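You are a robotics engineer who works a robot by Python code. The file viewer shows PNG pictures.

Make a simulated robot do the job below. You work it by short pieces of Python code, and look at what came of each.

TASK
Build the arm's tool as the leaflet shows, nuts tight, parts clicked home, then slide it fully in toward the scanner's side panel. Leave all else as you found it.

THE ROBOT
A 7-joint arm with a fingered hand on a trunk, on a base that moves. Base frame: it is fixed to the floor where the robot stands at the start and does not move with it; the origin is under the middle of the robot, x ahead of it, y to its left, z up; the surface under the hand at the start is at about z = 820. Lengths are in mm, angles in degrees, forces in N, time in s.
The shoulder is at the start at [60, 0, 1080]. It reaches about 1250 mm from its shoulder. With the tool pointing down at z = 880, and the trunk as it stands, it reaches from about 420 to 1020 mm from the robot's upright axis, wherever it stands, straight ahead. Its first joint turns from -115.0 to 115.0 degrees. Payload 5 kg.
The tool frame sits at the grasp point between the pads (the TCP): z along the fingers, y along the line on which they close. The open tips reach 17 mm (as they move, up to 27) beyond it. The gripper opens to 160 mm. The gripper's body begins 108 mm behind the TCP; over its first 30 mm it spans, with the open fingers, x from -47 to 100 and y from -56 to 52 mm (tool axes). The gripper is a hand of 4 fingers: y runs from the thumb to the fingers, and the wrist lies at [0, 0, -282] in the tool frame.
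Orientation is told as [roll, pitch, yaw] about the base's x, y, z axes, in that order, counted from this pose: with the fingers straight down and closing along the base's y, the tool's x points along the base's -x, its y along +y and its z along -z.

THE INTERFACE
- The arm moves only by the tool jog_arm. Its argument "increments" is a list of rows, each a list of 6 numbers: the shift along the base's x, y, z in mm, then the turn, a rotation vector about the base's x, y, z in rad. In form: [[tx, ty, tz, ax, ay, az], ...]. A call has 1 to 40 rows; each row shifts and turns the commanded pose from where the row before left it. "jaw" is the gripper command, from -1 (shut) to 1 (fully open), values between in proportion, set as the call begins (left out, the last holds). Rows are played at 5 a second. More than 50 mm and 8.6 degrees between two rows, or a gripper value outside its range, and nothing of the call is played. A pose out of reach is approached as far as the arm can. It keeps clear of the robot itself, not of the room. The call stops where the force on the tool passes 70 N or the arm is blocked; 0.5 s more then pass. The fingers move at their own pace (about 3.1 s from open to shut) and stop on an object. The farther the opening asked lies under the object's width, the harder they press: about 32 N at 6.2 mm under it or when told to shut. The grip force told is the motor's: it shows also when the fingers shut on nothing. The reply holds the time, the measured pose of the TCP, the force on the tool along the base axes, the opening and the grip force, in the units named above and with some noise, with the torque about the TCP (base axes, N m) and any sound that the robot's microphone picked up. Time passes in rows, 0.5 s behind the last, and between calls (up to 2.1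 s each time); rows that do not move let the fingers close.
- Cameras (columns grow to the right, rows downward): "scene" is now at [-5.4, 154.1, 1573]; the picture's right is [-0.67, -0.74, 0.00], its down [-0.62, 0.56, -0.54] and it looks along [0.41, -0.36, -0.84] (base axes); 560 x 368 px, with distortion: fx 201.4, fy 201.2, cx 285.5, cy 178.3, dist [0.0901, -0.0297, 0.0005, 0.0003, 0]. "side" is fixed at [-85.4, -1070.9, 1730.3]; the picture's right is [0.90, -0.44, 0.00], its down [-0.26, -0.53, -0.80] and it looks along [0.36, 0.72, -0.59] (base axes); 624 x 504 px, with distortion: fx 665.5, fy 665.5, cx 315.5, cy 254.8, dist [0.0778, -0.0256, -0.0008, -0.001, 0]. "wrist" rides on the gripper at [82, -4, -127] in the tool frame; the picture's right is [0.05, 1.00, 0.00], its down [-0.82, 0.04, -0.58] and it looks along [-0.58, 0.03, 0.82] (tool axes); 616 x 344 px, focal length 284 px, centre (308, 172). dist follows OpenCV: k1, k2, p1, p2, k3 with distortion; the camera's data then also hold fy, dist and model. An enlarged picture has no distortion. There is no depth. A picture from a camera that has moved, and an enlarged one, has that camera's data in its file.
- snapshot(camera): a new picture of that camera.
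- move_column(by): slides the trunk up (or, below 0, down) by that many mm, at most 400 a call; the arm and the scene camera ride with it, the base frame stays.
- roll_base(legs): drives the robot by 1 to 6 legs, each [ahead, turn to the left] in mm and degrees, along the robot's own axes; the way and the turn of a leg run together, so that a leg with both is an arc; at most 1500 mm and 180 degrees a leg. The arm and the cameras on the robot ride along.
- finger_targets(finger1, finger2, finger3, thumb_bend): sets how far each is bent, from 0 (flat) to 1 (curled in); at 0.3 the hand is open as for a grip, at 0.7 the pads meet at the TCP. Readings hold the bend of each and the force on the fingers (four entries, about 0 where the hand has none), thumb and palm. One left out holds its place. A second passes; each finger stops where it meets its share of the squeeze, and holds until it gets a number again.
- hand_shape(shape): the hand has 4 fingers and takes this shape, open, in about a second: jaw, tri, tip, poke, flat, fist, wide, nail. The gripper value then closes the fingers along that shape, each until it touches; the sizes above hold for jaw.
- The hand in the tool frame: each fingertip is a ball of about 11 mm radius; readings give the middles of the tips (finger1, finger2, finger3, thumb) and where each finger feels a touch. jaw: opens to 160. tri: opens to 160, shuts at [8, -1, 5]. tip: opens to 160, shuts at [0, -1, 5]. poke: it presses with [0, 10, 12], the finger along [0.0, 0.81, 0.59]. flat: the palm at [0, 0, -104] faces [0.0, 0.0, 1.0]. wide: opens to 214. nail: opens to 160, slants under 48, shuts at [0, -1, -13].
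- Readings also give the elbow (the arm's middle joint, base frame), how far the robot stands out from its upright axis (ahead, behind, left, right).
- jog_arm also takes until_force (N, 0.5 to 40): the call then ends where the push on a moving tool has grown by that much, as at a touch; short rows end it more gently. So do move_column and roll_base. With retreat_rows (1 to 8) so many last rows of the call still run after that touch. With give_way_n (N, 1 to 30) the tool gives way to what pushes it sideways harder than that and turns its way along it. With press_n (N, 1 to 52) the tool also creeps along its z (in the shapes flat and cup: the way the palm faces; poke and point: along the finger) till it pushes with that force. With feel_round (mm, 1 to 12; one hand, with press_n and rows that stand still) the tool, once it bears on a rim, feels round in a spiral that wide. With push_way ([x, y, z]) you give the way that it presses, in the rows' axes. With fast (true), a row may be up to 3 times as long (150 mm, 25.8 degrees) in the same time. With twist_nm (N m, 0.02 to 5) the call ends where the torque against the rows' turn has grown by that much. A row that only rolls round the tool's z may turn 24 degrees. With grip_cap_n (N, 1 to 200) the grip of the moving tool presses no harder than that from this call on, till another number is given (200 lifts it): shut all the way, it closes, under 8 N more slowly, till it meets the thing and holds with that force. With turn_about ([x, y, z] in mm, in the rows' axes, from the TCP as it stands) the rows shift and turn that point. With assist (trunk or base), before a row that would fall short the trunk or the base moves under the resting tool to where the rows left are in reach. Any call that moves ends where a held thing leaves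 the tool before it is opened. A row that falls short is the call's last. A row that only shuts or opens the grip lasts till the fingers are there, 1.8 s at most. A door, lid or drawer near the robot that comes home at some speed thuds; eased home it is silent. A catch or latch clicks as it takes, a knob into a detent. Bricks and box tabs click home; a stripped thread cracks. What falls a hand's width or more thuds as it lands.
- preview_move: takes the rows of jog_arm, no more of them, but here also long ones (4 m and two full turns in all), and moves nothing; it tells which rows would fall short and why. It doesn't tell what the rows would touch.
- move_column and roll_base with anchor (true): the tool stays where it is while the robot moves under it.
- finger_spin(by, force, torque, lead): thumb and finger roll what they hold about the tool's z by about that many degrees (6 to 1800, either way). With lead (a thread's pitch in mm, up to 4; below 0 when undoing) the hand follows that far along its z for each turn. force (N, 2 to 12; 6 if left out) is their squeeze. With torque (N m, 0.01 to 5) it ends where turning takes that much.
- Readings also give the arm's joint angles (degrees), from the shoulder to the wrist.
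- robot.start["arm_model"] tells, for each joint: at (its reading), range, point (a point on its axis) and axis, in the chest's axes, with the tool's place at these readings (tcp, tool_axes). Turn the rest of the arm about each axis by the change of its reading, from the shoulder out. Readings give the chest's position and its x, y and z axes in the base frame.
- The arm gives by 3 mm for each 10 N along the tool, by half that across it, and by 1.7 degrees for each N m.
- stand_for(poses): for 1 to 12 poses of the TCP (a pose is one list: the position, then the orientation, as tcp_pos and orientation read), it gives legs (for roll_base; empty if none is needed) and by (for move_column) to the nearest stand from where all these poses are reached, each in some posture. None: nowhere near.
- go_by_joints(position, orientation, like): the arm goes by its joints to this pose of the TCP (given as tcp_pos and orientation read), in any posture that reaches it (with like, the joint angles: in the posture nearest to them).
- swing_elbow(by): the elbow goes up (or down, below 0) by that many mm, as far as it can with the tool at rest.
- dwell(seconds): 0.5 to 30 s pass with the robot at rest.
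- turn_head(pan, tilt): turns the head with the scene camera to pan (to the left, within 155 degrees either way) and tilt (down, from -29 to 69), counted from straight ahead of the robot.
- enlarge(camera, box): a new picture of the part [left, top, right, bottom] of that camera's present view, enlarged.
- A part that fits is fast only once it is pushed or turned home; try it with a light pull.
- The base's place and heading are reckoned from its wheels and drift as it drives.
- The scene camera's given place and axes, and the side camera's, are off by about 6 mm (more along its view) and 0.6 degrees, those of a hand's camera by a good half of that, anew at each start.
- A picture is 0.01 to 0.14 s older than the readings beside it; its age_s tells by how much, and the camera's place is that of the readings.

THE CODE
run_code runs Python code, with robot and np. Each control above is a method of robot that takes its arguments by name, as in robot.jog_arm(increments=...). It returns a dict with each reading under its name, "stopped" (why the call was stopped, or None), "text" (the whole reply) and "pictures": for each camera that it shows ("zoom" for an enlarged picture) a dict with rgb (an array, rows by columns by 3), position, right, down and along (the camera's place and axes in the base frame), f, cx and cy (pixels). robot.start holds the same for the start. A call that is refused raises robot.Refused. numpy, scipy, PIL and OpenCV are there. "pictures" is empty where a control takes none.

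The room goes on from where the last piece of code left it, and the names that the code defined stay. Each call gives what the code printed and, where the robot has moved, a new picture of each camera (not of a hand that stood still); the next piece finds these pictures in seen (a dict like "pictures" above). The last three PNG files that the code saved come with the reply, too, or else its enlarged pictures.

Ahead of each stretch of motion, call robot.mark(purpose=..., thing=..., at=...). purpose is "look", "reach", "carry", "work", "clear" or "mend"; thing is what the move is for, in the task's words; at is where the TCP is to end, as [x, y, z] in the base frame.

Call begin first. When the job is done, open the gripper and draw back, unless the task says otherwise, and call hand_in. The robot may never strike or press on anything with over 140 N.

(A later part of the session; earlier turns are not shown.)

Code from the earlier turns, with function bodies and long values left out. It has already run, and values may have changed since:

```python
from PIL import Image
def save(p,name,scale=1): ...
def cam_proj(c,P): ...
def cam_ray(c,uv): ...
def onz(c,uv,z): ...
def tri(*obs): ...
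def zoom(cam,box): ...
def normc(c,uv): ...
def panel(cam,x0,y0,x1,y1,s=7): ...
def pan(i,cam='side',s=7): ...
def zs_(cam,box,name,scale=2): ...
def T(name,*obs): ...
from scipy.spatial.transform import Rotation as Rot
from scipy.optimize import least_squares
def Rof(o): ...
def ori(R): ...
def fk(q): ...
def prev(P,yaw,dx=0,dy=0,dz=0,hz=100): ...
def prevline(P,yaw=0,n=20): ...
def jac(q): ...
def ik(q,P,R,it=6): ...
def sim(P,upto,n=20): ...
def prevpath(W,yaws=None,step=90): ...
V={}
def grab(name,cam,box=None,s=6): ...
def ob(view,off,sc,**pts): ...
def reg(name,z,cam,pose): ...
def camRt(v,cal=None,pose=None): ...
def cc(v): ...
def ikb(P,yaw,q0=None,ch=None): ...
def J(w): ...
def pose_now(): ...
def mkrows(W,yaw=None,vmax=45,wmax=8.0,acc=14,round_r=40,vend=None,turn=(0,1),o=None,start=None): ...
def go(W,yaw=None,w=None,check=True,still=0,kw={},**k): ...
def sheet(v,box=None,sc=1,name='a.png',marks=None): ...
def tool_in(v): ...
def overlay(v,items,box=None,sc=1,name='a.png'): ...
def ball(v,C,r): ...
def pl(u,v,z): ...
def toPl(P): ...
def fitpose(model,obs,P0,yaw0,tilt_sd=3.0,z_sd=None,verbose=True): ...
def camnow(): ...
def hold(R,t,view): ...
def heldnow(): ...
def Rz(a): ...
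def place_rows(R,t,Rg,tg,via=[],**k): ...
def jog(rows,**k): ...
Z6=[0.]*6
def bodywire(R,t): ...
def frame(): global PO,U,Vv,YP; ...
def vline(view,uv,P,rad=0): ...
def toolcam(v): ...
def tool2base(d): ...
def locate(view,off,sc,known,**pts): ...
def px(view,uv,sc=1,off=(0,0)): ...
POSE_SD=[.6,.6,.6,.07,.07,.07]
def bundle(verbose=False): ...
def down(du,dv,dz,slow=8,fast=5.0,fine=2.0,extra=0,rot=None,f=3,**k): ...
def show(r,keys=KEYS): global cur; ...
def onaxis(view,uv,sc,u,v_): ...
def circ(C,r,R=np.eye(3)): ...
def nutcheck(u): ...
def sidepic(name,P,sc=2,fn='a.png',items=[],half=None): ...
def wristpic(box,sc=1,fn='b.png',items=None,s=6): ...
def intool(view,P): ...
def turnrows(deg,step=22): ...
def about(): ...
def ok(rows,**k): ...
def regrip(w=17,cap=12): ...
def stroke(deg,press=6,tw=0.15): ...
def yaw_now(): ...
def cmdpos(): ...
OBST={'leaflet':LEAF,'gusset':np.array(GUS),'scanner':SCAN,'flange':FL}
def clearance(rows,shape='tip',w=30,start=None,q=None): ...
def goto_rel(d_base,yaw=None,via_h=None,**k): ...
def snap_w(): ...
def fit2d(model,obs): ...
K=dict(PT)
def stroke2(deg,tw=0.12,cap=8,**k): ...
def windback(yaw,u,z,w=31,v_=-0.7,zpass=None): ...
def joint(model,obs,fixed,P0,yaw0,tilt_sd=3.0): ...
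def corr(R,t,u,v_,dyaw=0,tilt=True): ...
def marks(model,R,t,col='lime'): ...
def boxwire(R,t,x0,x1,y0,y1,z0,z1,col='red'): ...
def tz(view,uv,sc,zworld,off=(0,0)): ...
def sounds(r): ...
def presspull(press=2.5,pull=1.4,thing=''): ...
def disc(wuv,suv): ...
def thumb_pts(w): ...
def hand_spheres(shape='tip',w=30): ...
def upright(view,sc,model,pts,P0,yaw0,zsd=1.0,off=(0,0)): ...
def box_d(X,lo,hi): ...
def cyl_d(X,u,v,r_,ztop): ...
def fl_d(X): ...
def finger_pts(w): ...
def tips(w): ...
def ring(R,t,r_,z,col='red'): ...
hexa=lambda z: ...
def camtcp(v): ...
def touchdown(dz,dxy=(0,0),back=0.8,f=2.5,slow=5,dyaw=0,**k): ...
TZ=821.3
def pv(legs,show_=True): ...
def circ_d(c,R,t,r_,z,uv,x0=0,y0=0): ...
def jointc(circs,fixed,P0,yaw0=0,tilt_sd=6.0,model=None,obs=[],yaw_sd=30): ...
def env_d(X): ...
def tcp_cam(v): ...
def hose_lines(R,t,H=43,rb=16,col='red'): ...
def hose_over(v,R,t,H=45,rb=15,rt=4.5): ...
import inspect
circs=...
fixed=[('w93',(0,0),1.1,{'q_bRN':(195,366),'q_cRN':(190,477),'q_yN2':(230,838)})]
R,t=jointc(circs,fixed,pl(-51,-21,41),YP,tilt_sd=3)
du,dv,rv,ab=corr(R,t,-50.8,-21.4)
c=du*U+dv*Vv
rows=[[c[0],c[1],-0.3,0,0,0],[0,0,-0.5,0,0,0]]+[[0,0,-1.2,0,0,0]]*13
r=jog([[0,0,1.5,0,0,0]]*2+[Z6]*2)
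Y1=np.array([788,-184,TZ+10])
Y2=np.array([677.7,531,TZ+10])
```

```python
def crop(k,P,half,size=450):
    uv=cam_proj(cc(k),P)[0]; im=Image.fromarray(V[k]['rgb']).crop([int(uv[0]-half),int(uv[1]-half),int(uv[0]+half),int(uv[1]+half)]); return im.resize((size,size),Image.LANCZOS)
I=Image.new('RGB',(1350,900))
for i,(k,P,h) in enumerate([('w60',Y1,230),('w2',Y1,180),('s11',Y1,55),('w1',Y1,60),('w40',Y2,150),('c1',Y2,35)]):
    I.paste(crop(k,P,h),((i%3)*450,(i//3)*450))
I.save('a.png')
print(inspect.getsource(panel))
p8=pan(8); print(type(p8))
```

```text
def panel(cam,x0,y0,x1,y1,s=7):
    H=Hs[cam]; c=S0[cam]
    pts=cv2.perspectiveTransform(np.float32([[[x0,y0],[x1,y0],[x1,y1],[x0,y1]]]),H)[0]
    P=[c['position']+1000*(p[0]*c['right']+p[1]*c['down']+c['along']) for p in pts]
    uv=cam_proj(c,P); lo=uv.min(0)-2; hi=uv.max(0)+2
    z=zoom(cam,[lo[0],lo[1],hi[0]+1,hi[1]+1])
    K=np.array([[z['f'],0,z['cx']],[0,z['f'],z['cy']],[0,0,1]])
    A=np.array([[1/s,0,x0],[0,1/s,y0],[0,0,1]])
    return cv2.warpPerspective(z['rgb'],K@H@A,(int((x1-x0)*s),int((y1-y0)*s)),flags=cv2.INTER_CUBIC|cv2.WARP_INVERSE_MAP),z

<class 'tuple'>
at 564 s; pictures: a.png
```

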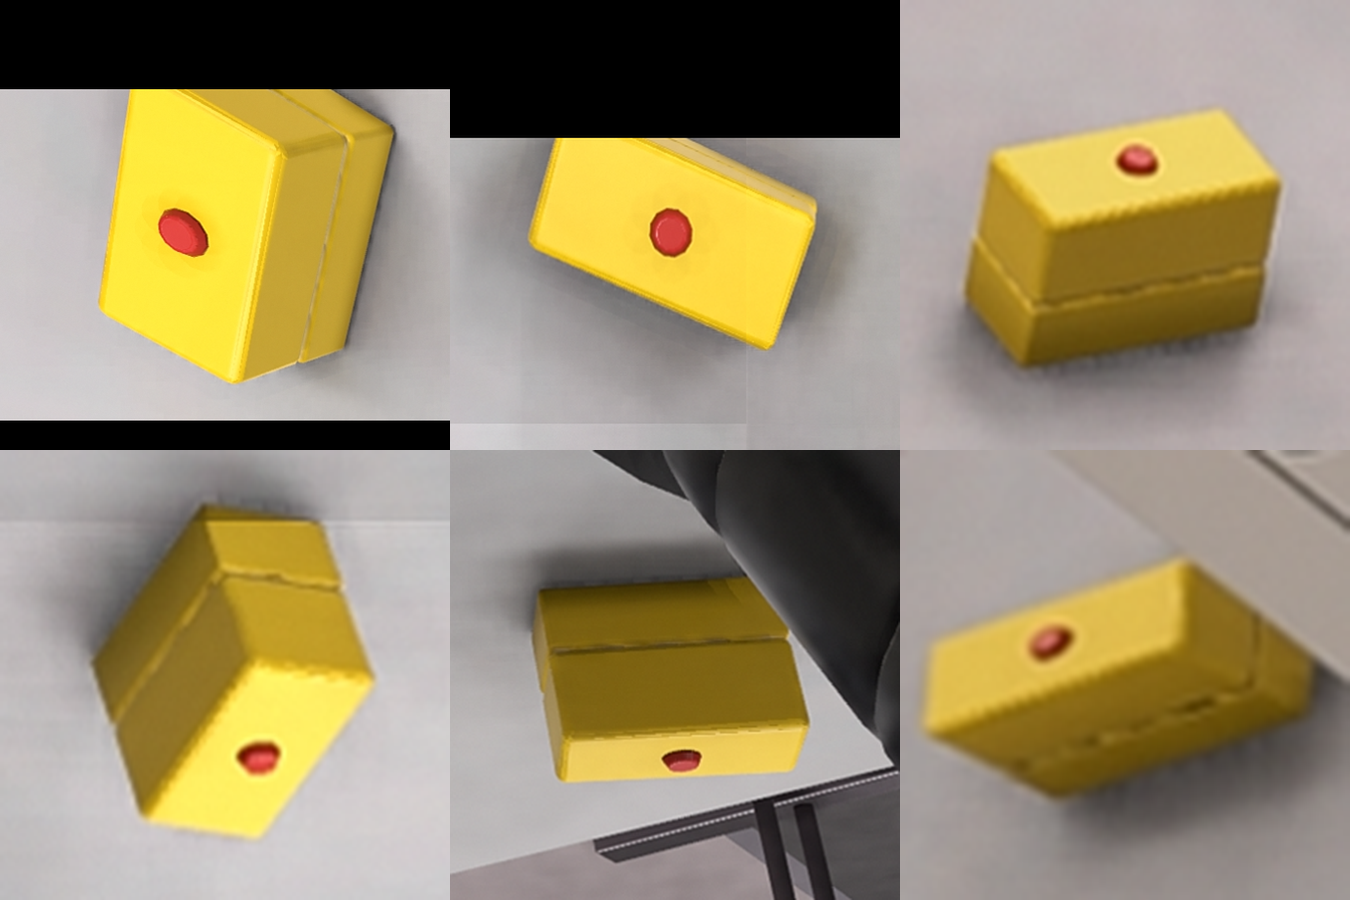

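```python
def uncrop(k,P,half,pts,size=450):
    uv=cam_proj(cc(k),P)[0]; o=np.array([int(uv[0]-half),int(uv[1]-half)]); return np.array(pts)*2*half/size+o
OB=[('w60',230,[(281,152),(236,383),(100,308)],[(394,127),(345,347)],(181,232)),
    ('w2',180,[(80,243),(321,349),(366,215)],[],(219,232)),
    ('s11',55,[(93,153),(323,109),(381,178),(152,228)],[(65,297),(125,367),(356,321)],(237,156)),
    ('w1',60,[(250,215),(375,228),(260,388),(140,368)],[(204,53),(91,211)],(259,310))]
def ymodel(x):
    L,W,H=x[4:7]; c=np.array([[sx*L/2,sy*W/2,0] for sx in (-1,1) for sy in (-1,1)])
    R=Rz(x[3]); return (c+[0,0,H])@R.T+x[:3],c@R.T+x[:3],np.array([[0,0,H+x[7]]])+x[:3]
def res(x):
    T,B,Ld=ymodel(x); E=[]
    for i,(k,h,tp,bt,led) in enumerate(OB):
        c=cc(k); d=(Y1-c['position'])@c['along']; s=c['f']/d; off=x[8+2*i:10+2*i]
        for M,p in ((T,tp),(B,bt),(Ld,[led])):
            if not len(p): continue
            uv=uncrop(k,Y1,h,p); q=cam_proj(c,M)+off*s
            for a in uv: j=np.argmin(np.linalg.norm(q-a,axis=1)); E+=list((q[j]-a)/s/0.3)
        E+=list(off/1.0)
    return np.r_[E,(x[2]-TZ)/0.5]
best=min([least_squares(res,np.r_[788,-184,TZ,y0,24,12.5,18,1.5,np.zeros(8)]) for y0 in range(-90,90,15)],key=lambda s:s.cost)
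print(best.x.round(2),best.cost)
Image.fromarray(p8[0]).save('a.png')
```

```text
[ 788.   -183.49  821.37   79.81   11.49   23.4    16.42    1.02    0.48
   -0.67   -0.14    0.28    0.3    -0.01    0.12    0.73] 6.596409798563418
at 564 s; pictures: a.png
```

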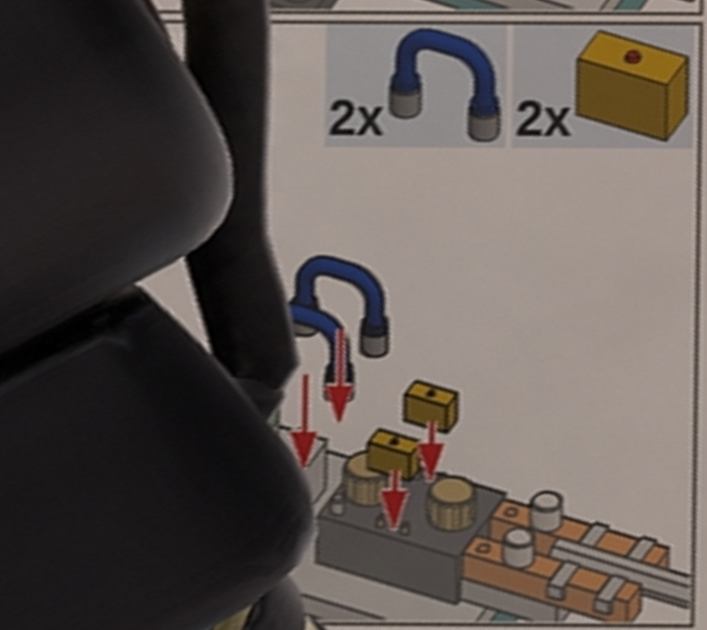

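```python
print({k:(O.shape,O.min(0).round(),O.max(0).round()) for k,O in OBST.items()})
print(POSE_SD)
v=grab('c4','scene',[95,150,245,270]); 
overlay('c4',[(p[None],'red') for O in OBST.values() for p in O[::7]],sc=1.2,name='a.png')
v=grab('s15','side',[230,70,420,260],s=5); overlay('s15',[],sc=1,name='b.png')
```

```text
{'leaflet': ((1425, 3), array([457.,  33., 820.]), array([ 640.,  460., 1087.])), 'gusset': ((75, 3), array([586., 130., 823.]), array([ 666.,  334., 1033.])), 'scanner': ((756, 3), array([ 334., -698.,  821.]), array([ 964., -536., 1496.])), 'flange': ((45, 3), array([ 265., -110.,  901.]), array([357., -15., 939.]))}
[0.6, 0.6, 0.6, 0.07, 0.07, 0.07]
a.png view c4 off [0, 0] sc 1.2 size (1016, 849)
b.png view s15 off [0, 0] sc 1 size (948, 942)
at 564 s; pictures: a.png, b.png
```

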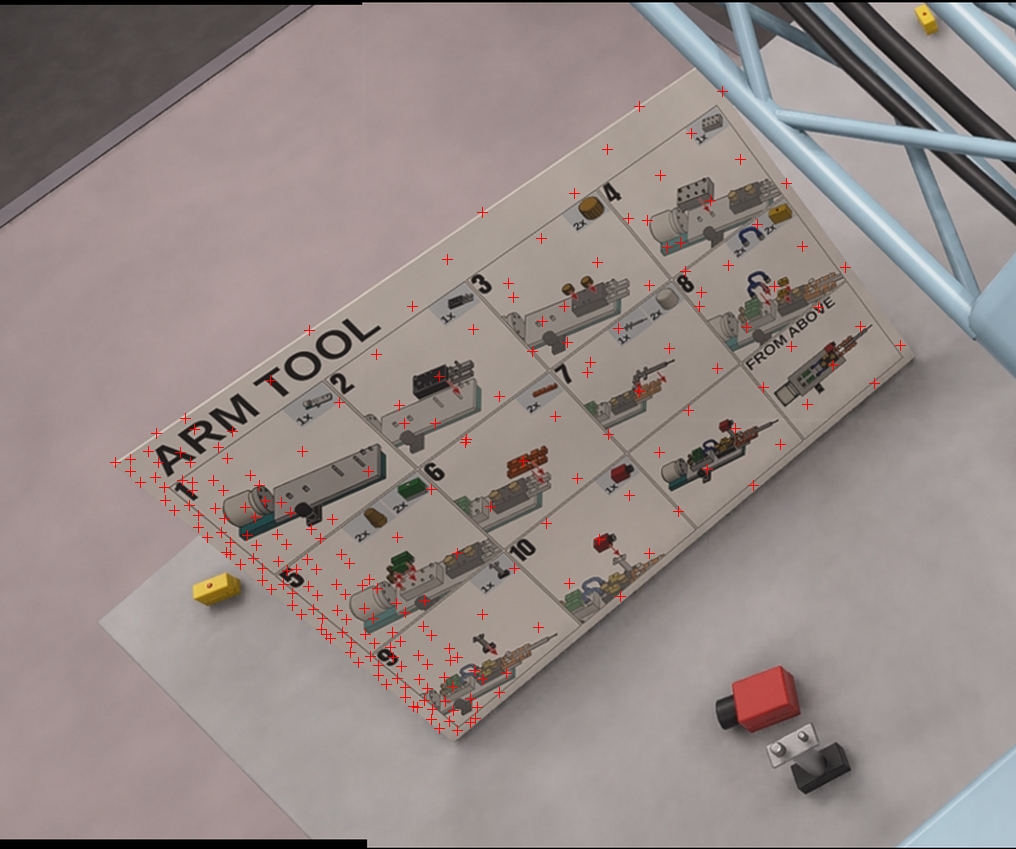

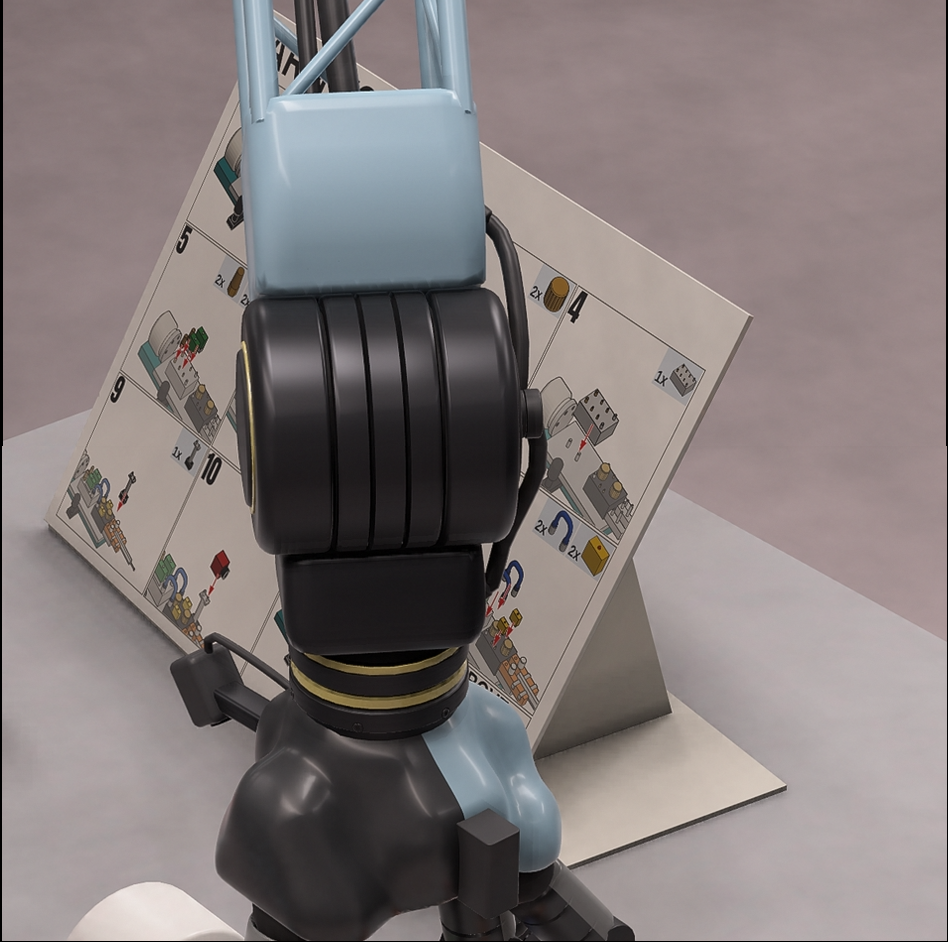

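```python
def clearance(rows,shape='tip',w=30,start=None,q=None,ch=None,quiet=False):
    p,R=pose_now() if start is None else start
    C,rad=hand_spheres(shape,w); best={}; ch=np.array(cur['chest position'],float)*[1,0,1] if ch is None else np.array(ch,float)
    q=np.array(cur['joint angles'],float) if q is None else q; ds=[]; Q=[]
    for i,r_ in enumerate(rows):
        p=p+np.array(r_[:3]); R=Rot.from_rotvec(r_[3:]).as_matrix()@R
        q=ik(q,p-ch,R,3); pts=fk(q)[2]+ch; ds.append(np.linalg.norm(pts[5]-pts[1])); Q.append(q)
        arm=np.array([pts[5]+(pts[3]-pts[5])*a for a in np.linspace(.1,1,10)]); ar=np.r_[[58]*8,70,80]
        for part,X,rr in (('hand',C@R.T+p,rad),('arm',arm,ar)):
            for k,O in OBST.items():
                d=(np.linalg.norm(X[:,None]-O[None],axis=2)-rr[:,None]).min()
                if d<best.get((part,k),(1e9,))[0]: best[(part,k)]=(round(d),i)
    print('clear',{k:v for k,v in best.items() if v[0]<120},'q end',q.round(0),'wrist dist %.0f..%.0f'%(min(ds),max(ds)),'q7 %.0f..%.0f'%(np.array(Q)[:,6].min(),np.array(Q)[:,6].max()))
    return min(v[0] for v in best.values())
def lean_o(yaw,dirdeg,ang):
    """roll,pitch that move the wrist toward dirdeg by ang"""
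    a=np.radians(dirdeg); Rl=Rot.from_rotvec(np.radians(ang)*np.array([-np.sin(a),np.cos(a),0])).as_matrix()@Rof([0,0,yaw])
    s=least_squares(lambda x:Rot.from_matrix(Rof(x)@Rl.T).as_rotvec(),[0,0,yaw]); return s.x
for d in (70,100,130):
  for ang in (0,6):
    o=lean_o(-108.6,71.4,ang)
    st=np.array([328+d,-227,1000.])
    rows=mkrows([(500,120,1150),(695,560,1150),(678,531,900),(678,531,839)],o[2],o=o[:2],start=st,round_r=120)
    print(d,ang,len(rows),end=' '); clearance(rows,'tip',24,start=(st,pose_now()[1]),ch=(-131+d,0,1408))
```

```text
70 0 29 clear {('hand', 'leaflet'): (34, 25), ('hand', 'gusset'): (83, 8), ('hand', 'flange'): (115, 2), ('arm', 'leaflet'): (30, 28)} q end [ -58.   95.  -53.   49. -112.  -60.  212.] wrist dist 453..909 q7 61..212
70 6 29 clear {('hand', 'leaflet'): (43, 10), ('hand', 'gusset'): (82, 8), ('hand', 'flange'): (115, 2), ('arm', 'leaflet'): (38, 28)} q end [ -56.   98.  -57.   40. -117.  -67.  220.] wrist dist 452..933 q7 61..220
100 0 28 clear {('hand', 'leaflet'): (34, 24), ('hand', 'gusset'): (81, 8), ('arm', 'leaflet'): (32, 27)} q end [ -62.   93.  -52.   57. -111.  -57.  209.] wrist dist 441..886 q7 61..209
100 6 28 clear {('hand', 'leaflet'): (40, 6), ('hand', 'gusset'): (80, 8), ('arm', 'leaflet'): (44, 27)} q end [ -60.   96.  -55.   49. -116.  -64.  217.] wrist dist 440..911 q7 61..217
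130 0 28 clear {('hand', 'leaflet'): (31, 6), ('hand', 'gusset'): (80, 8), ('arm', 'leaflet'): (35, 27)} q end [ -65.   91.  -50.   63. -110.  -55.  207.] wrist dist 426..865 q7 61..207
130 6 28 clear {('hand', 'leaflet'): (31, 6), ('hand', 'gusset'): (79, 8), ('arm', 'leaflet'): (50, 27)} q end [ -64.   94.  -54.   56. -115.  -62.  214.] wrist dist 425..889 q7 61..214
at 564 s; pictures: none, as the robot has not moved
```

```python
for d in (70,100,130):
  for ang in (0,6):
    o=lean_o(71.4,71.4,ang)
    st=np.array([340+d,-278,1000.])
    rows=mkrows([(480,100,1160),(725,560,1160),(720,550,950),(678,531,880),(678,531,839)],o[2],o=o[:2],start=st,round_r=120,turn=(0,0.7))
    print(d,ang,len(rows),end=' '); clearance(rows,'tip',24,start=(st,pose_now()[1]),ch=(-131+d,0,1408))
rows=mkrows([pl(-51,-21,125),(788,-183.5,930),(788,-183.5,839)],-10.2,round_r=60)
clearance(rows,'tip',24); print(len(rows)); print(robot.preview_move(increments=rows)['text'].split('\n')[0])
```

```text
70 0 32 clear {('hand', 'leaflet'): (41, 28), ('hand', 'gusset'): (86, 31), ('arm', 'leaflet'): (32, 31)} q end [ -51.   89.  -33.   49. -136.  -52.   38.] wrist dist 457..919 q7 33..61
70 6 32 clear {('hand', 'leaflet'): (42, 28), ('hand', 'gusset'): (102, 31), ('arm', 'leaflet'): (42, 31)} q end [ -50.   93.  -35.   40. -141.  -60.   46.] wrist dist 462..944 q7 38..61
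100 0 32 clear {('hand', 'leaflet'): (41, 28), ('hand', 'gusset'): (86, 31), ('arm', 'leaflet'): (35, 31)} q end [ -54.   86.  -32.   57. -135.  -48.   36.] wrist dist 440..896 q7 33..61
100 6 32 clear {('hand', 'leaflet'): (42, 28), ('hand', 'gusset'): (102, 31), ('arm', 'leaflet'): (49, 31)} q end [ -54.   89.  -34.   49. -140.  -56.   43.] wrist dist 446..921 q7 37..61
130 0 32 clear {('hand', 'leaflet'): (41, 28), ('hand', 'gusset'): (86, 31), ('arm', 'leaflet'): (38, 31)} q end [ -57.   84.  -31.   63. -133.  -45.   34.] wrist dist 419..873 q7 32..61
130 6 32 clear {('hand', 'leaflet'): (42, 28), ('hand', 'gusset'): (99, 8), ('arm', 'leaflet'): (55, 31)} q end [ -57.   87.  -33.   56. -139.  -53.   42.] wrist dist 427..898 q7 37..61
clear {('hand', 'flange'): (97, 0)} q end [  -4.   95.  -48.   43. -120.  -59.   68.] wrist dist 481..924 q7 56..69
16
every row is in reach
at 564 s; pictures: scene, wrist, side
```

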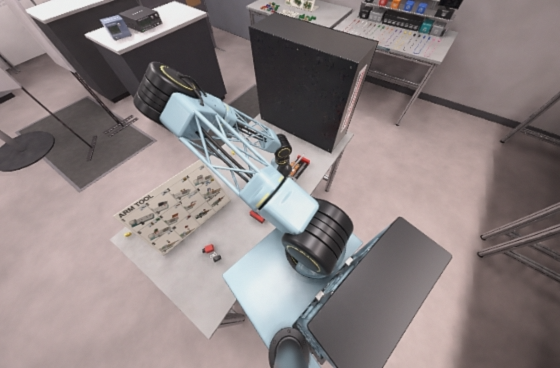

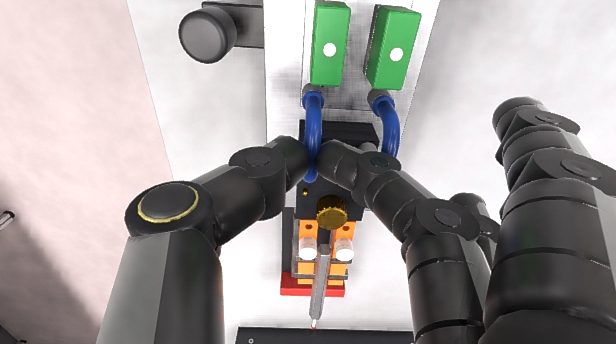

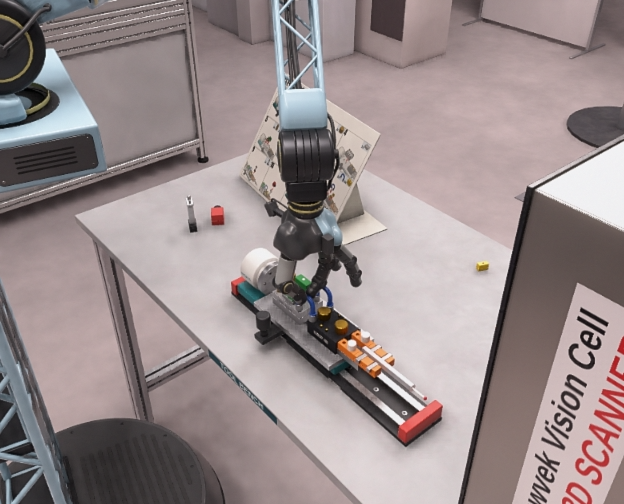

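```python
robot.mark(purpose='clear',thing='second blue hose',at=[float(x) for x in pl(-51,-21,82)])
r=jog([Z6]*2,jaw=J(24))
robot.mark(purpose='reach',thing='first yellow sensor',at=[789.4,-182.7,866.0])
P=np.array([788,-183.5,866.])+Rz(-10.2)@[-1.2,1.0,0]
go([pl(-51,-21,135),(P[0],P[1],950),P],-10.2,round_r=70,turn=(0.06,0.85))
print(cur['fingertips'],cur['joint angles'])
```

```text
tcp_pos: [326.8, -226.8, 955.0] | orientation: [0.2, 0.2, -76.7] | force: [0.4, 0.1, 0.4] | torque: [0.0, -0.01, 0.0] | grip_force: 0.2 | finger forces: [0.0, 0.1, 0.1, 0.0, 0.0, 0.0] | in plate [-51.61 -21.55  82.02]
  extra: {'mean force': [0.12, 0.06, -0.92]}
tcp_pos: [788.1, -182.7, 866.6] | orientation: [-0.2, 0.0, -10.4] | force: [0.0, -0.8, -0.6] | torque: [-0.01, -0.02, -0.02] | grip_force: 0.0 | finger forces: [0.0, 0.0, 0.0, 0.1, 0.0, 0.1] | in plate [  9.46 437.82  -6.38]
[[29.3, 125.6, -14.7], [0.1, 22.3, 6.8], [-29.9, 124.4, -14.4], [-0.2, -24.1, 4.8]] [-5.8, 92.3, -49.8, 46.8, -118.6, -60.0, 66.2]
at 569 s; pictures: scene, wrist, side
```

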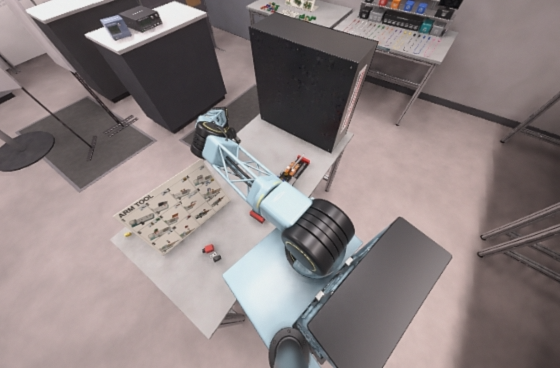

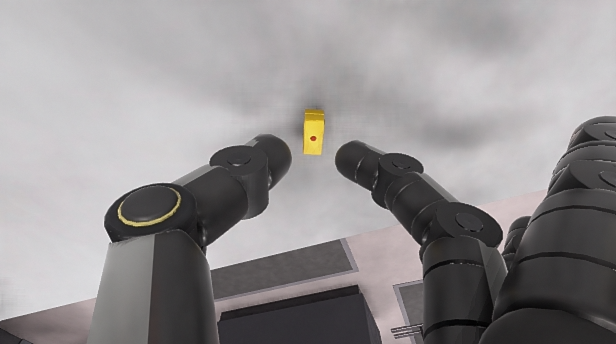

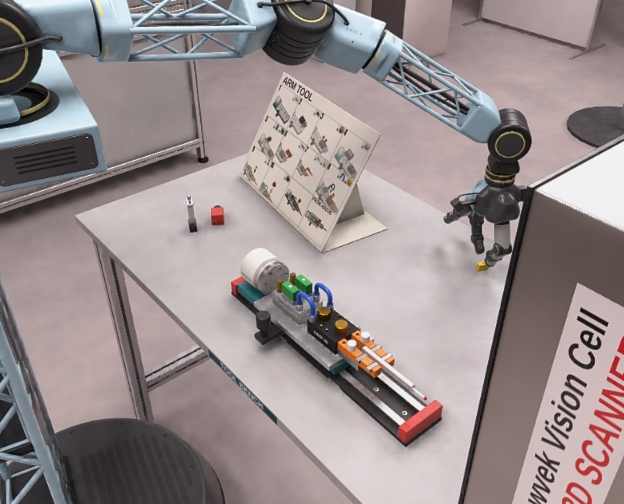

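```python
YM={}
for sx,a in ((-1,'r'),(1,'f')):
    for sy,b in ((-1,'N'),(1,'F')):
        YM['t'+a+b]=(sx*11.7,sy*5.75,16.5); YM['b'+a+b]=(sx*11.9,sy*5.9,0.2)
YM['led']=(0,0,17.5)
def ywire(R,t): return boxwire(R,t,-12,12,-6,6,0,16.8)+[(np.array([t+R@[0,0,17.5]]),'blue')]
n=wristpic([280,100,350,165],sc=2,items=lambda n:ywire(Rz(-10.2),np.array([788,-183.5,TZ])))
overlay(n,[],sc=2,name='a.png')
```

```text
b.png view w94 off [0, 0] sc 2 size (840, 780)
a.png view w94 off [0, 0] sc 2 size (840, 780)
at 569 s; pictures: b.png, a.png
```

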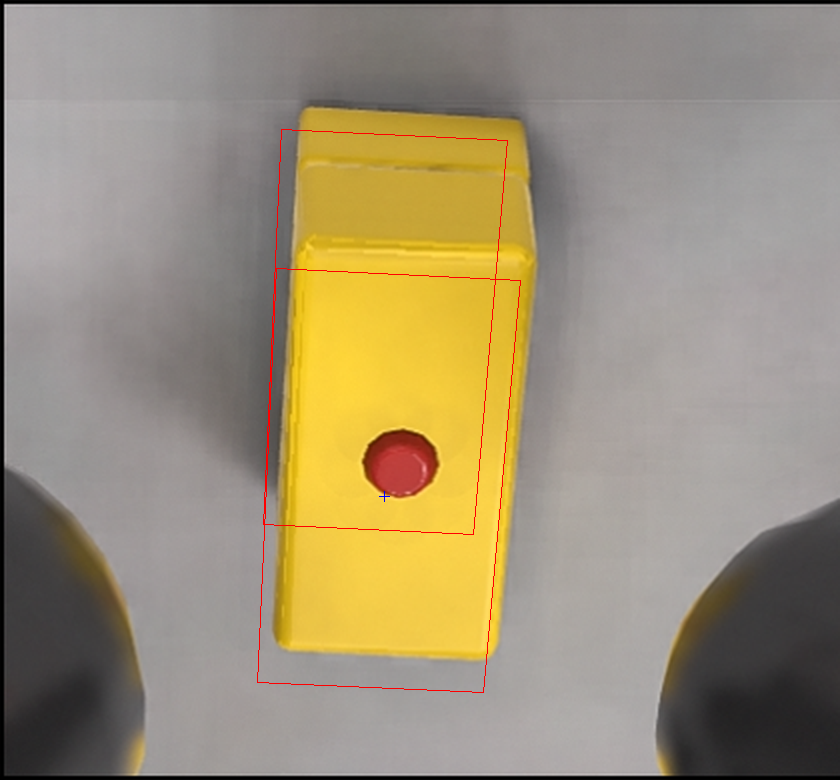

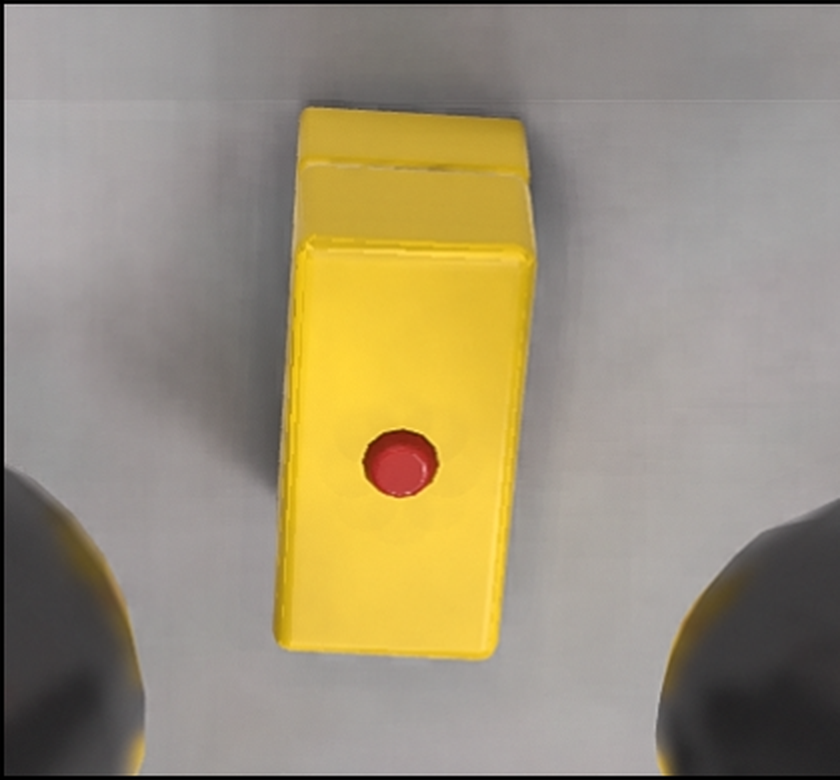

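```python
x=upright('w94',2,YM,{'brN':(302,108),'brF':(525,120),'trN':(298,245),'trF':(534,258),'tfN':(277,648),'tfF':(493,658),'led':(401,469)},[788,-183.5,TZ],-10.2)
G=x[:3]+Rz(x[3])@[-1.0,1.0,0]; p=np.array(cur['tcp_pos']); print(G-p)
robot.mark(purpose='reach',thing='first yellow sensor',at=[float(G[0]),float(G[1]),840.0])
r=touchdown(p[2]-839.3,G[:2]-p[:2],back=0.6,dyaw=0)
print(r['fingertips'],r['gripper_width'])
```

```text
pose [ 786.92 -182.53  820.67  -10.63] res [-1.0, -1.0, -1.0, -0.0, 1.0, -1.0, 0.0, -1.0, -0.0, 1.0, 0.0, 1.0, -0.0, 0.0]
[ -1.98   1.34 -45.93]
tcp_pos: [786.1, -182.3, 839.5] | orientation: [-0.2, -0.1, -10.5] | force: [0.3, 0.3, 0.7] | torque: [0.0, 0.01, 0.0] | grip_force: 0.1 | finger forces: [0.1, 0.0, 0.0, 0.0, 0.1, 0.0] | in plate [  8.62 435.96 -33.48]
  extra: {'a touch in row 10; it went on from row 12': ''}
[[29.3, 125.6, -14.7], [0.1, 22.3, 6.8], [-29.9, 124.4, -14.4], [0.4, -24.8, 4.1]] 22.9
at 572 s; pictures: scene, wrist, side
```

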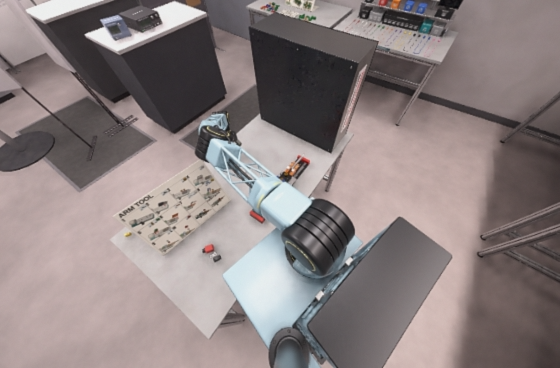

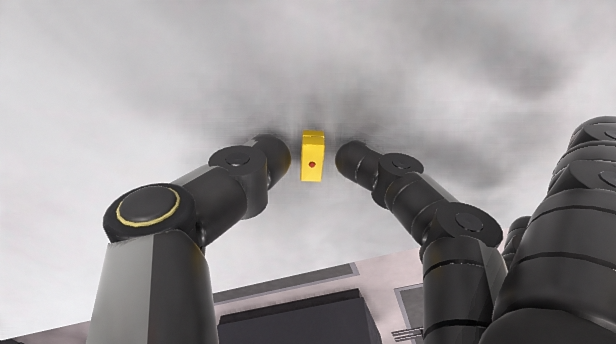

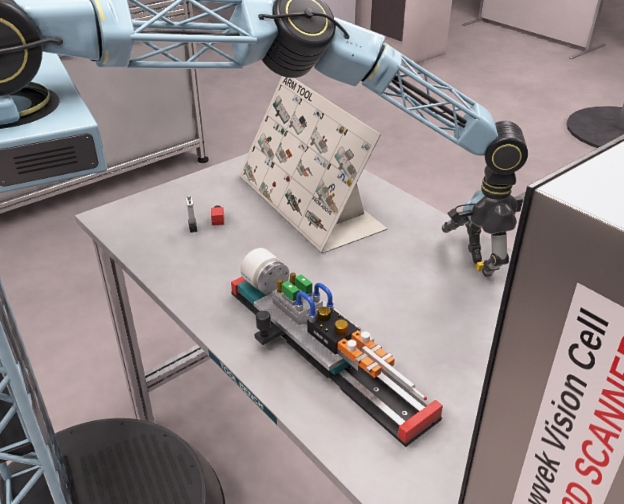

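```python
robot.mark(purpose='reach',thing='first yellow sensor',at=[786.1,-182.3,839.5])
r=jog([Z6]*4,jaw=-1,grip_cap_n=18); print(r['gripper_width'],r['fingertips'])
if 6<r['gripper_width']<14 and r['grip_force']>10:
    T=pl(0.1,-21.2,61)
    robot.mark(purpose='carry',thing='first yellow sensor',at=[float(a) for a in T])
    go([(783,-183,900),pl(0,60,108),pl(0.1,-21.2,104),T],YP,round_r=40,turn=(0.05,0.75))
    print(cur['gripper_width'],cur['fingertips'])
```

```text
tcp_pos: [786.0, -182.2, 839.5] | orientation: [-0.2, -0.1, -10.5] | force: [0.3, -0.1, 0.4] | torque: [-0.01, 0.0, 0.01] | grip_force: 18.2 | finger forces: [0.0, 16.1, 0.0, 0.1, 16.3, 0.1] | in plate [  8.5  435.88 -33.48]
  extra: {'mean force': [0.22, 0.0, -0.04], 'touch': [None, [0.2, 4.8, 5.7], None, [0.0, -6.9, 3.9]]}
7.2 [[29.8, 104.3, -0.2], [-0.2, 13.1, 5.8], [-29.8, 99.1, 2.8], [-0.7, -16.4, 3.7]]
tcp_pos: [338.1, -276.9, 932.5] | orientation: [-0.1, 0.3, -76.5] | force: [-0.1, -0.1, -0.2] | torque: [-0.04, 0.01, 0.01] | grip_force: 17.9 | finger forces: [0.1, 16.1, 0.1, 0.1, 16.2, 0.0] | in plate [ -0.25 -21.84  59.52]
  extra: {'touch': [None, [-0.1, 4.4, 6.0], None, [0.2, -7.3, 4.1]]}
7.2 [[29.8, 99.7, 2.3], [-0.2, 13.1, 5.8], [-30.5, 95.4, 3.6], [0.2, -16.1, 3.0]]
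at 578 s; pictures: scene, wrist, side
```

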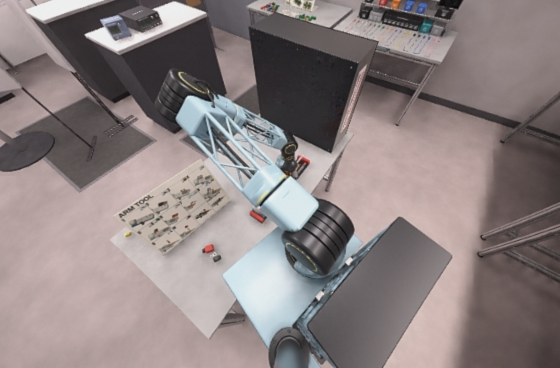

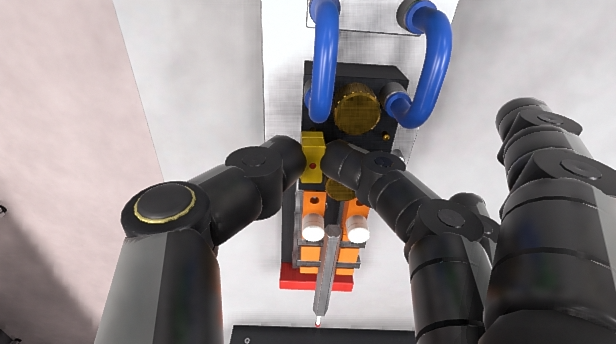

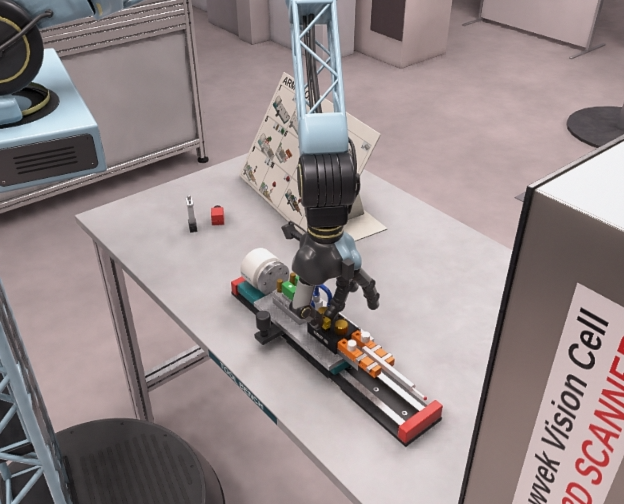

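```python
n=wristpic([280,55,420,205],sc=1.2)
b=sidepic('s16',pl(1,-22,42),sc=4,half=(120,105))
```

```text
b.png view w95 off [0, 0] sc 1.2 size (1008, 1080)
a.png view s16 off [154, 160] sc 4 size (960, 840)
at 578 s; pictures: b.png, a.png
```

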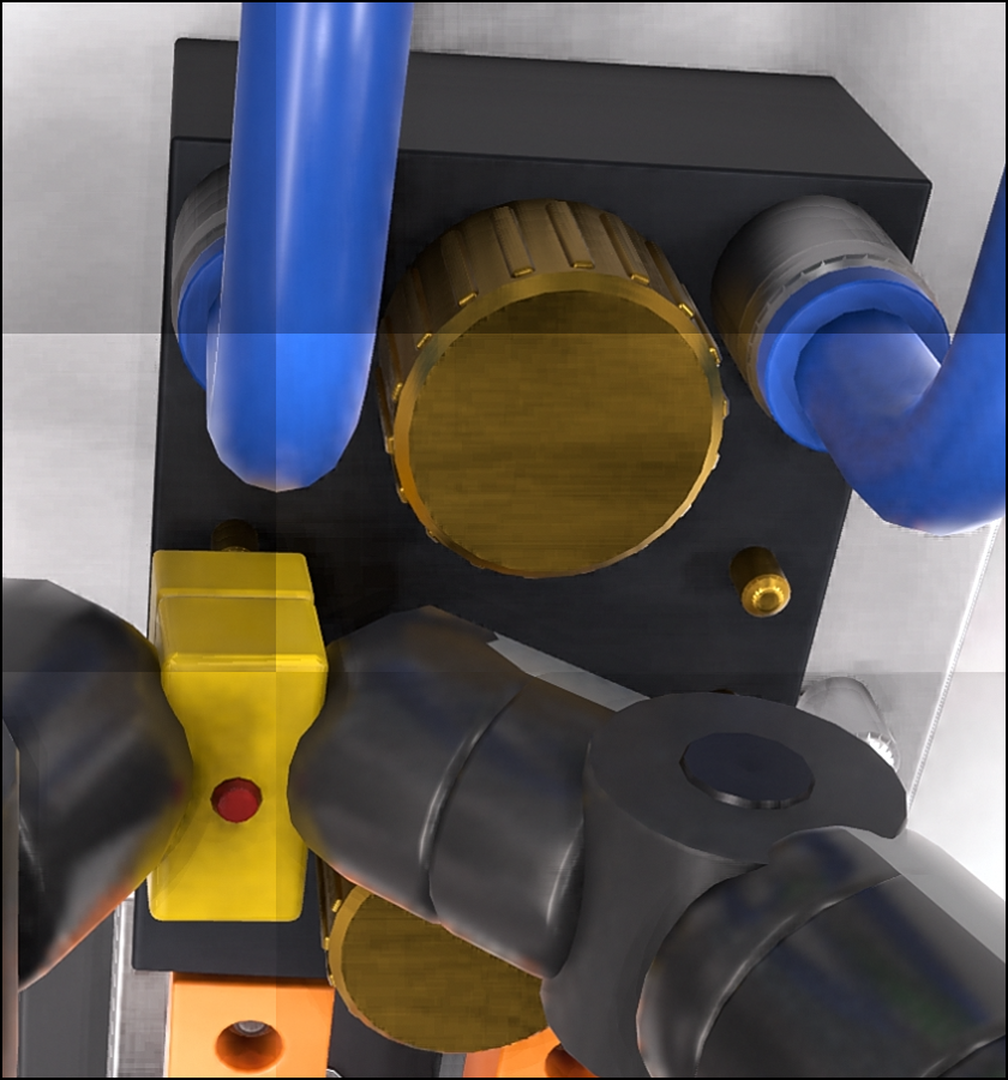

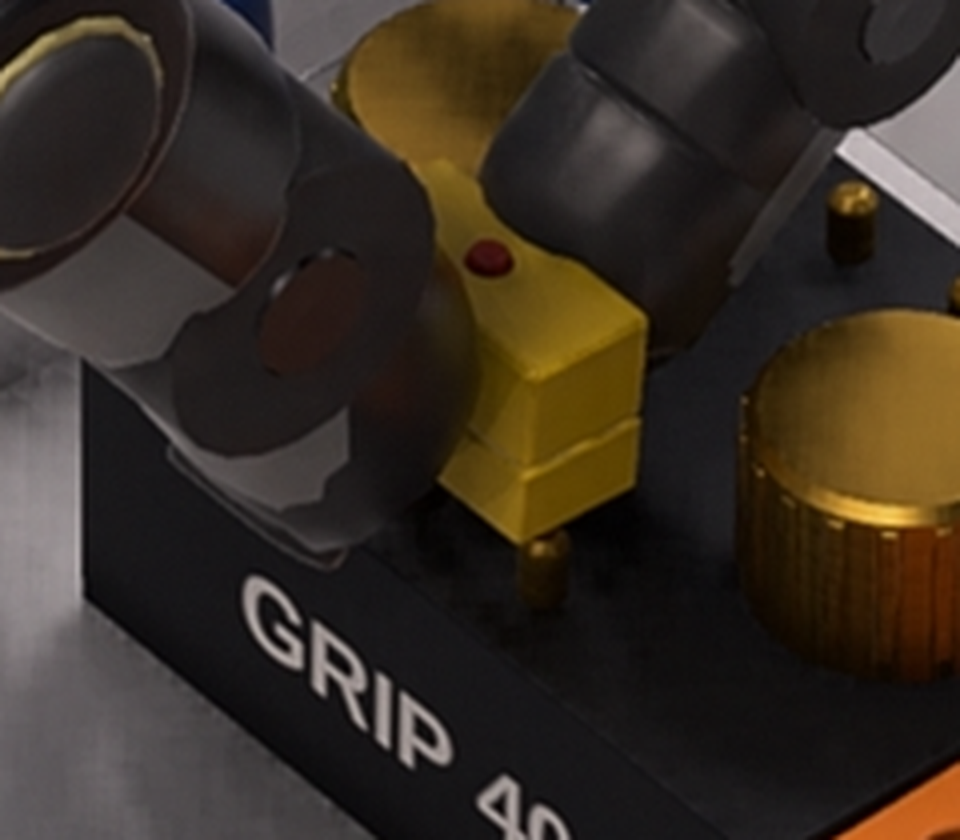

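```python
obs=[('w95',(0,0),1.2,{'brN':(154,552),'brF':(305,555),'trN':(163,662),'trF':(328,665),'tfN':(149,918),'tfF':(301,920),'led':(236,803)}),
('s16',(154,160),4,{'trF':(444,161),'tfN':(535,378),'tfF':(648,317),'bfN':(522,544),'bfF':(635,484),'led':(489,254)})]
fixed=[('w95',(0,0),1.2,{'q_bRN':(176,39),'q_cRN':(172,139),'q_yF1':(766,596),'q_cFN':(134,968)}),('s16',(154,160),4,{'q_yF1':(853,195),'q_yN2':(545,545),'q_bRN':(85,596)})]
R,t=joint(YM,obs,fixed,pl(1,-22,42),YP,tilt_sd=4)
print(corr(R,t,1.3,-22.15))
def pinw(k,r=2,h=6): return [ring(np.eye(3),K[k],r,-h),ring(np.eye(3),K[k],r,-1)]
it=ywire(R,t)+pinw('q_yN1')+pinw('q_yN2')+pinw('q_yF1')
overlay('w95',it,box=[80,380,700,800],sc=1.6,name='b.png'); overlay('s16',it,box=[154,160,394,370],sc=4,name='a.png')
print(toPl(tri_ if False else t))
```

```text
in plate [  1.36 -23.04  41.61] dyaw 0.45 tilt [-0.3   3.41] sd [0.11 0.15 0.13 0.45 0.39 0.31] cam [-0.2  -0.42  0.32]
 res {'s16:q_yN2': [-0.3, -2.5]}
(np.float64(-0.0641454947096709), np.float64(0.8901356883428875), array([ 0.  , -0.06, -0.01]), [-0.8094000542264439, -1.8418880568297595, -17.90581447533657])
b.png view w95 off [80, 380] sc 1.6 size (992, 672)
a.png view s16 off [154, 160] sc 4 size (960, 840)
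[  1.36 -23.04  41.61]
at 578 s; pictures: b.png, a.png
```

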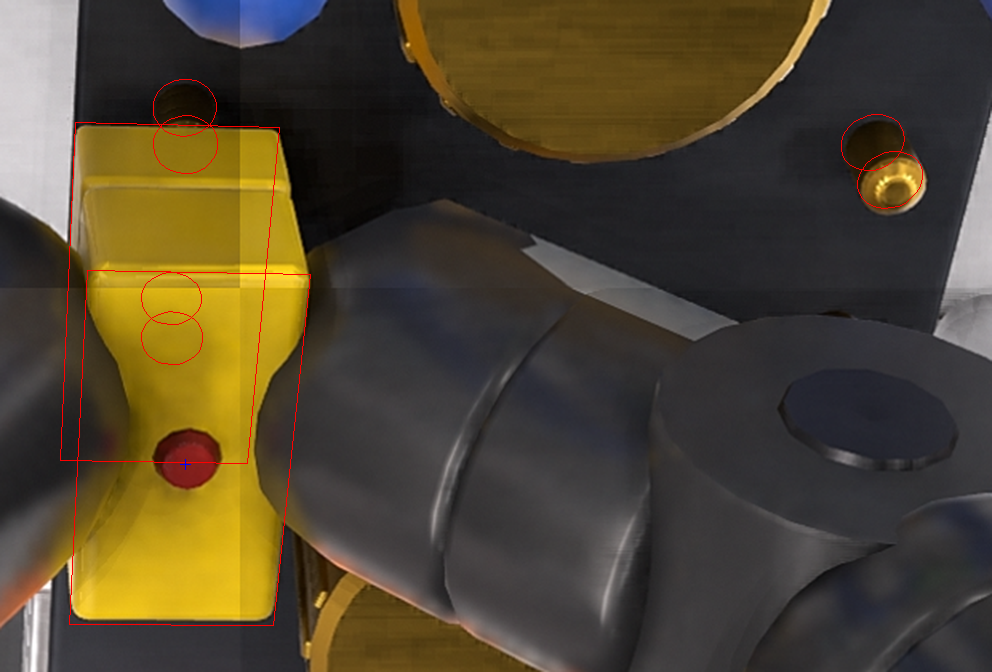

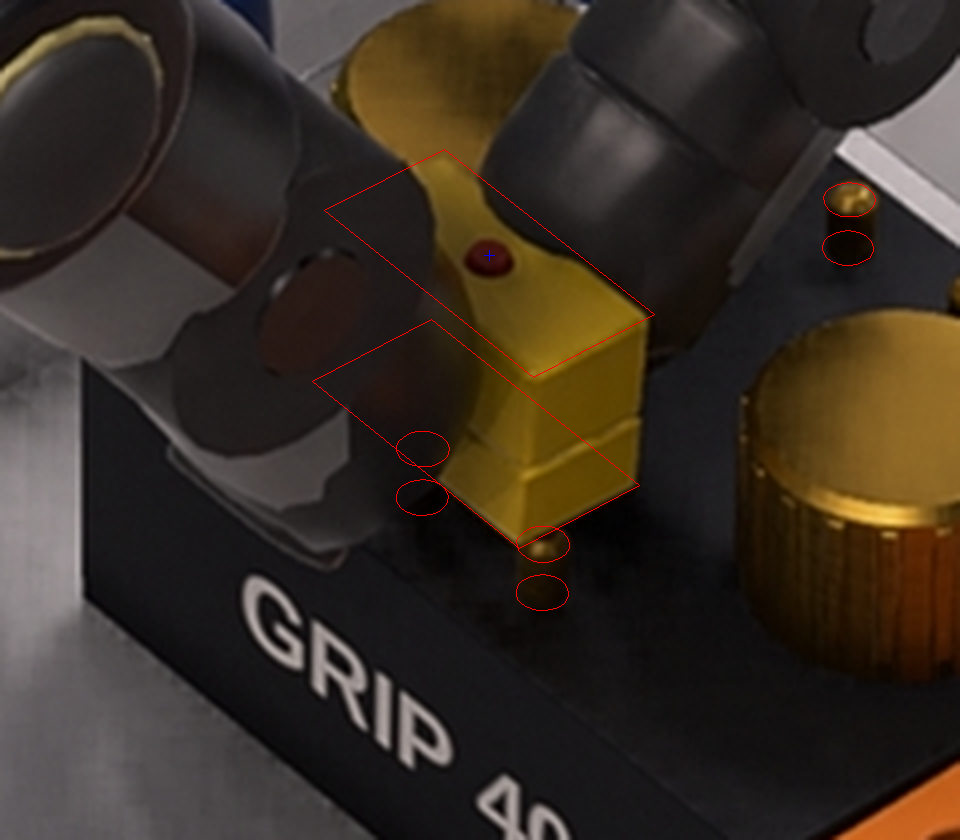

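```python
du,dv,rv,ab=corr(R,t,1.3,-22.15)
robot.mark(purpose='carry',thing='first yellow sensor',at=[float(x) for x in pl(-0.3,-22,55.3)])
Rrel=pose_now()[1].T@R; trel=pose_now()[1].T@(t-pose_now()[0])
c=du*U+dv*Vv
r=jog([[c[0]/3,c[1]/3,-1.4,*(rv/3)]]*3+[Z6],turn_about=ab)
p_,R_=pose_now(); print('predicted',toPl(p_+R_@trel))
n=wristpic([280,55,420,205],sc=1.2)
b=sidepic('s17',pl(1,-22,42),sc=4,half=(120,105))
```

```text
tcp_pos: [338.5, -277.8, 928.5] | orientation: [3.4, -0.5, -76.8] | force: [0.9, -0.5, -0.3] | torque: [0.0, -0.03, -0.01] | grip_force: 18.2 | finger forces: [0.1, 16.3, 0.0, 0.0, 16.1, 0.0] | in plate [  0.72 -21.65  55.52]
  extra: {'touch': [None, [0.3, 5.1, 6.0], None, [0.3, -6.3, 4.0]]}
predicted [  2.57 -21.77  37.6 ]
b.png view w96 off [0, 0] sc 1.2 size (1008, 1080)
a.png view s17 off [154, 160] sc 4 size (960, 840)
at 579 s; pictures: scene, wrist, side, b.png, a.png
```

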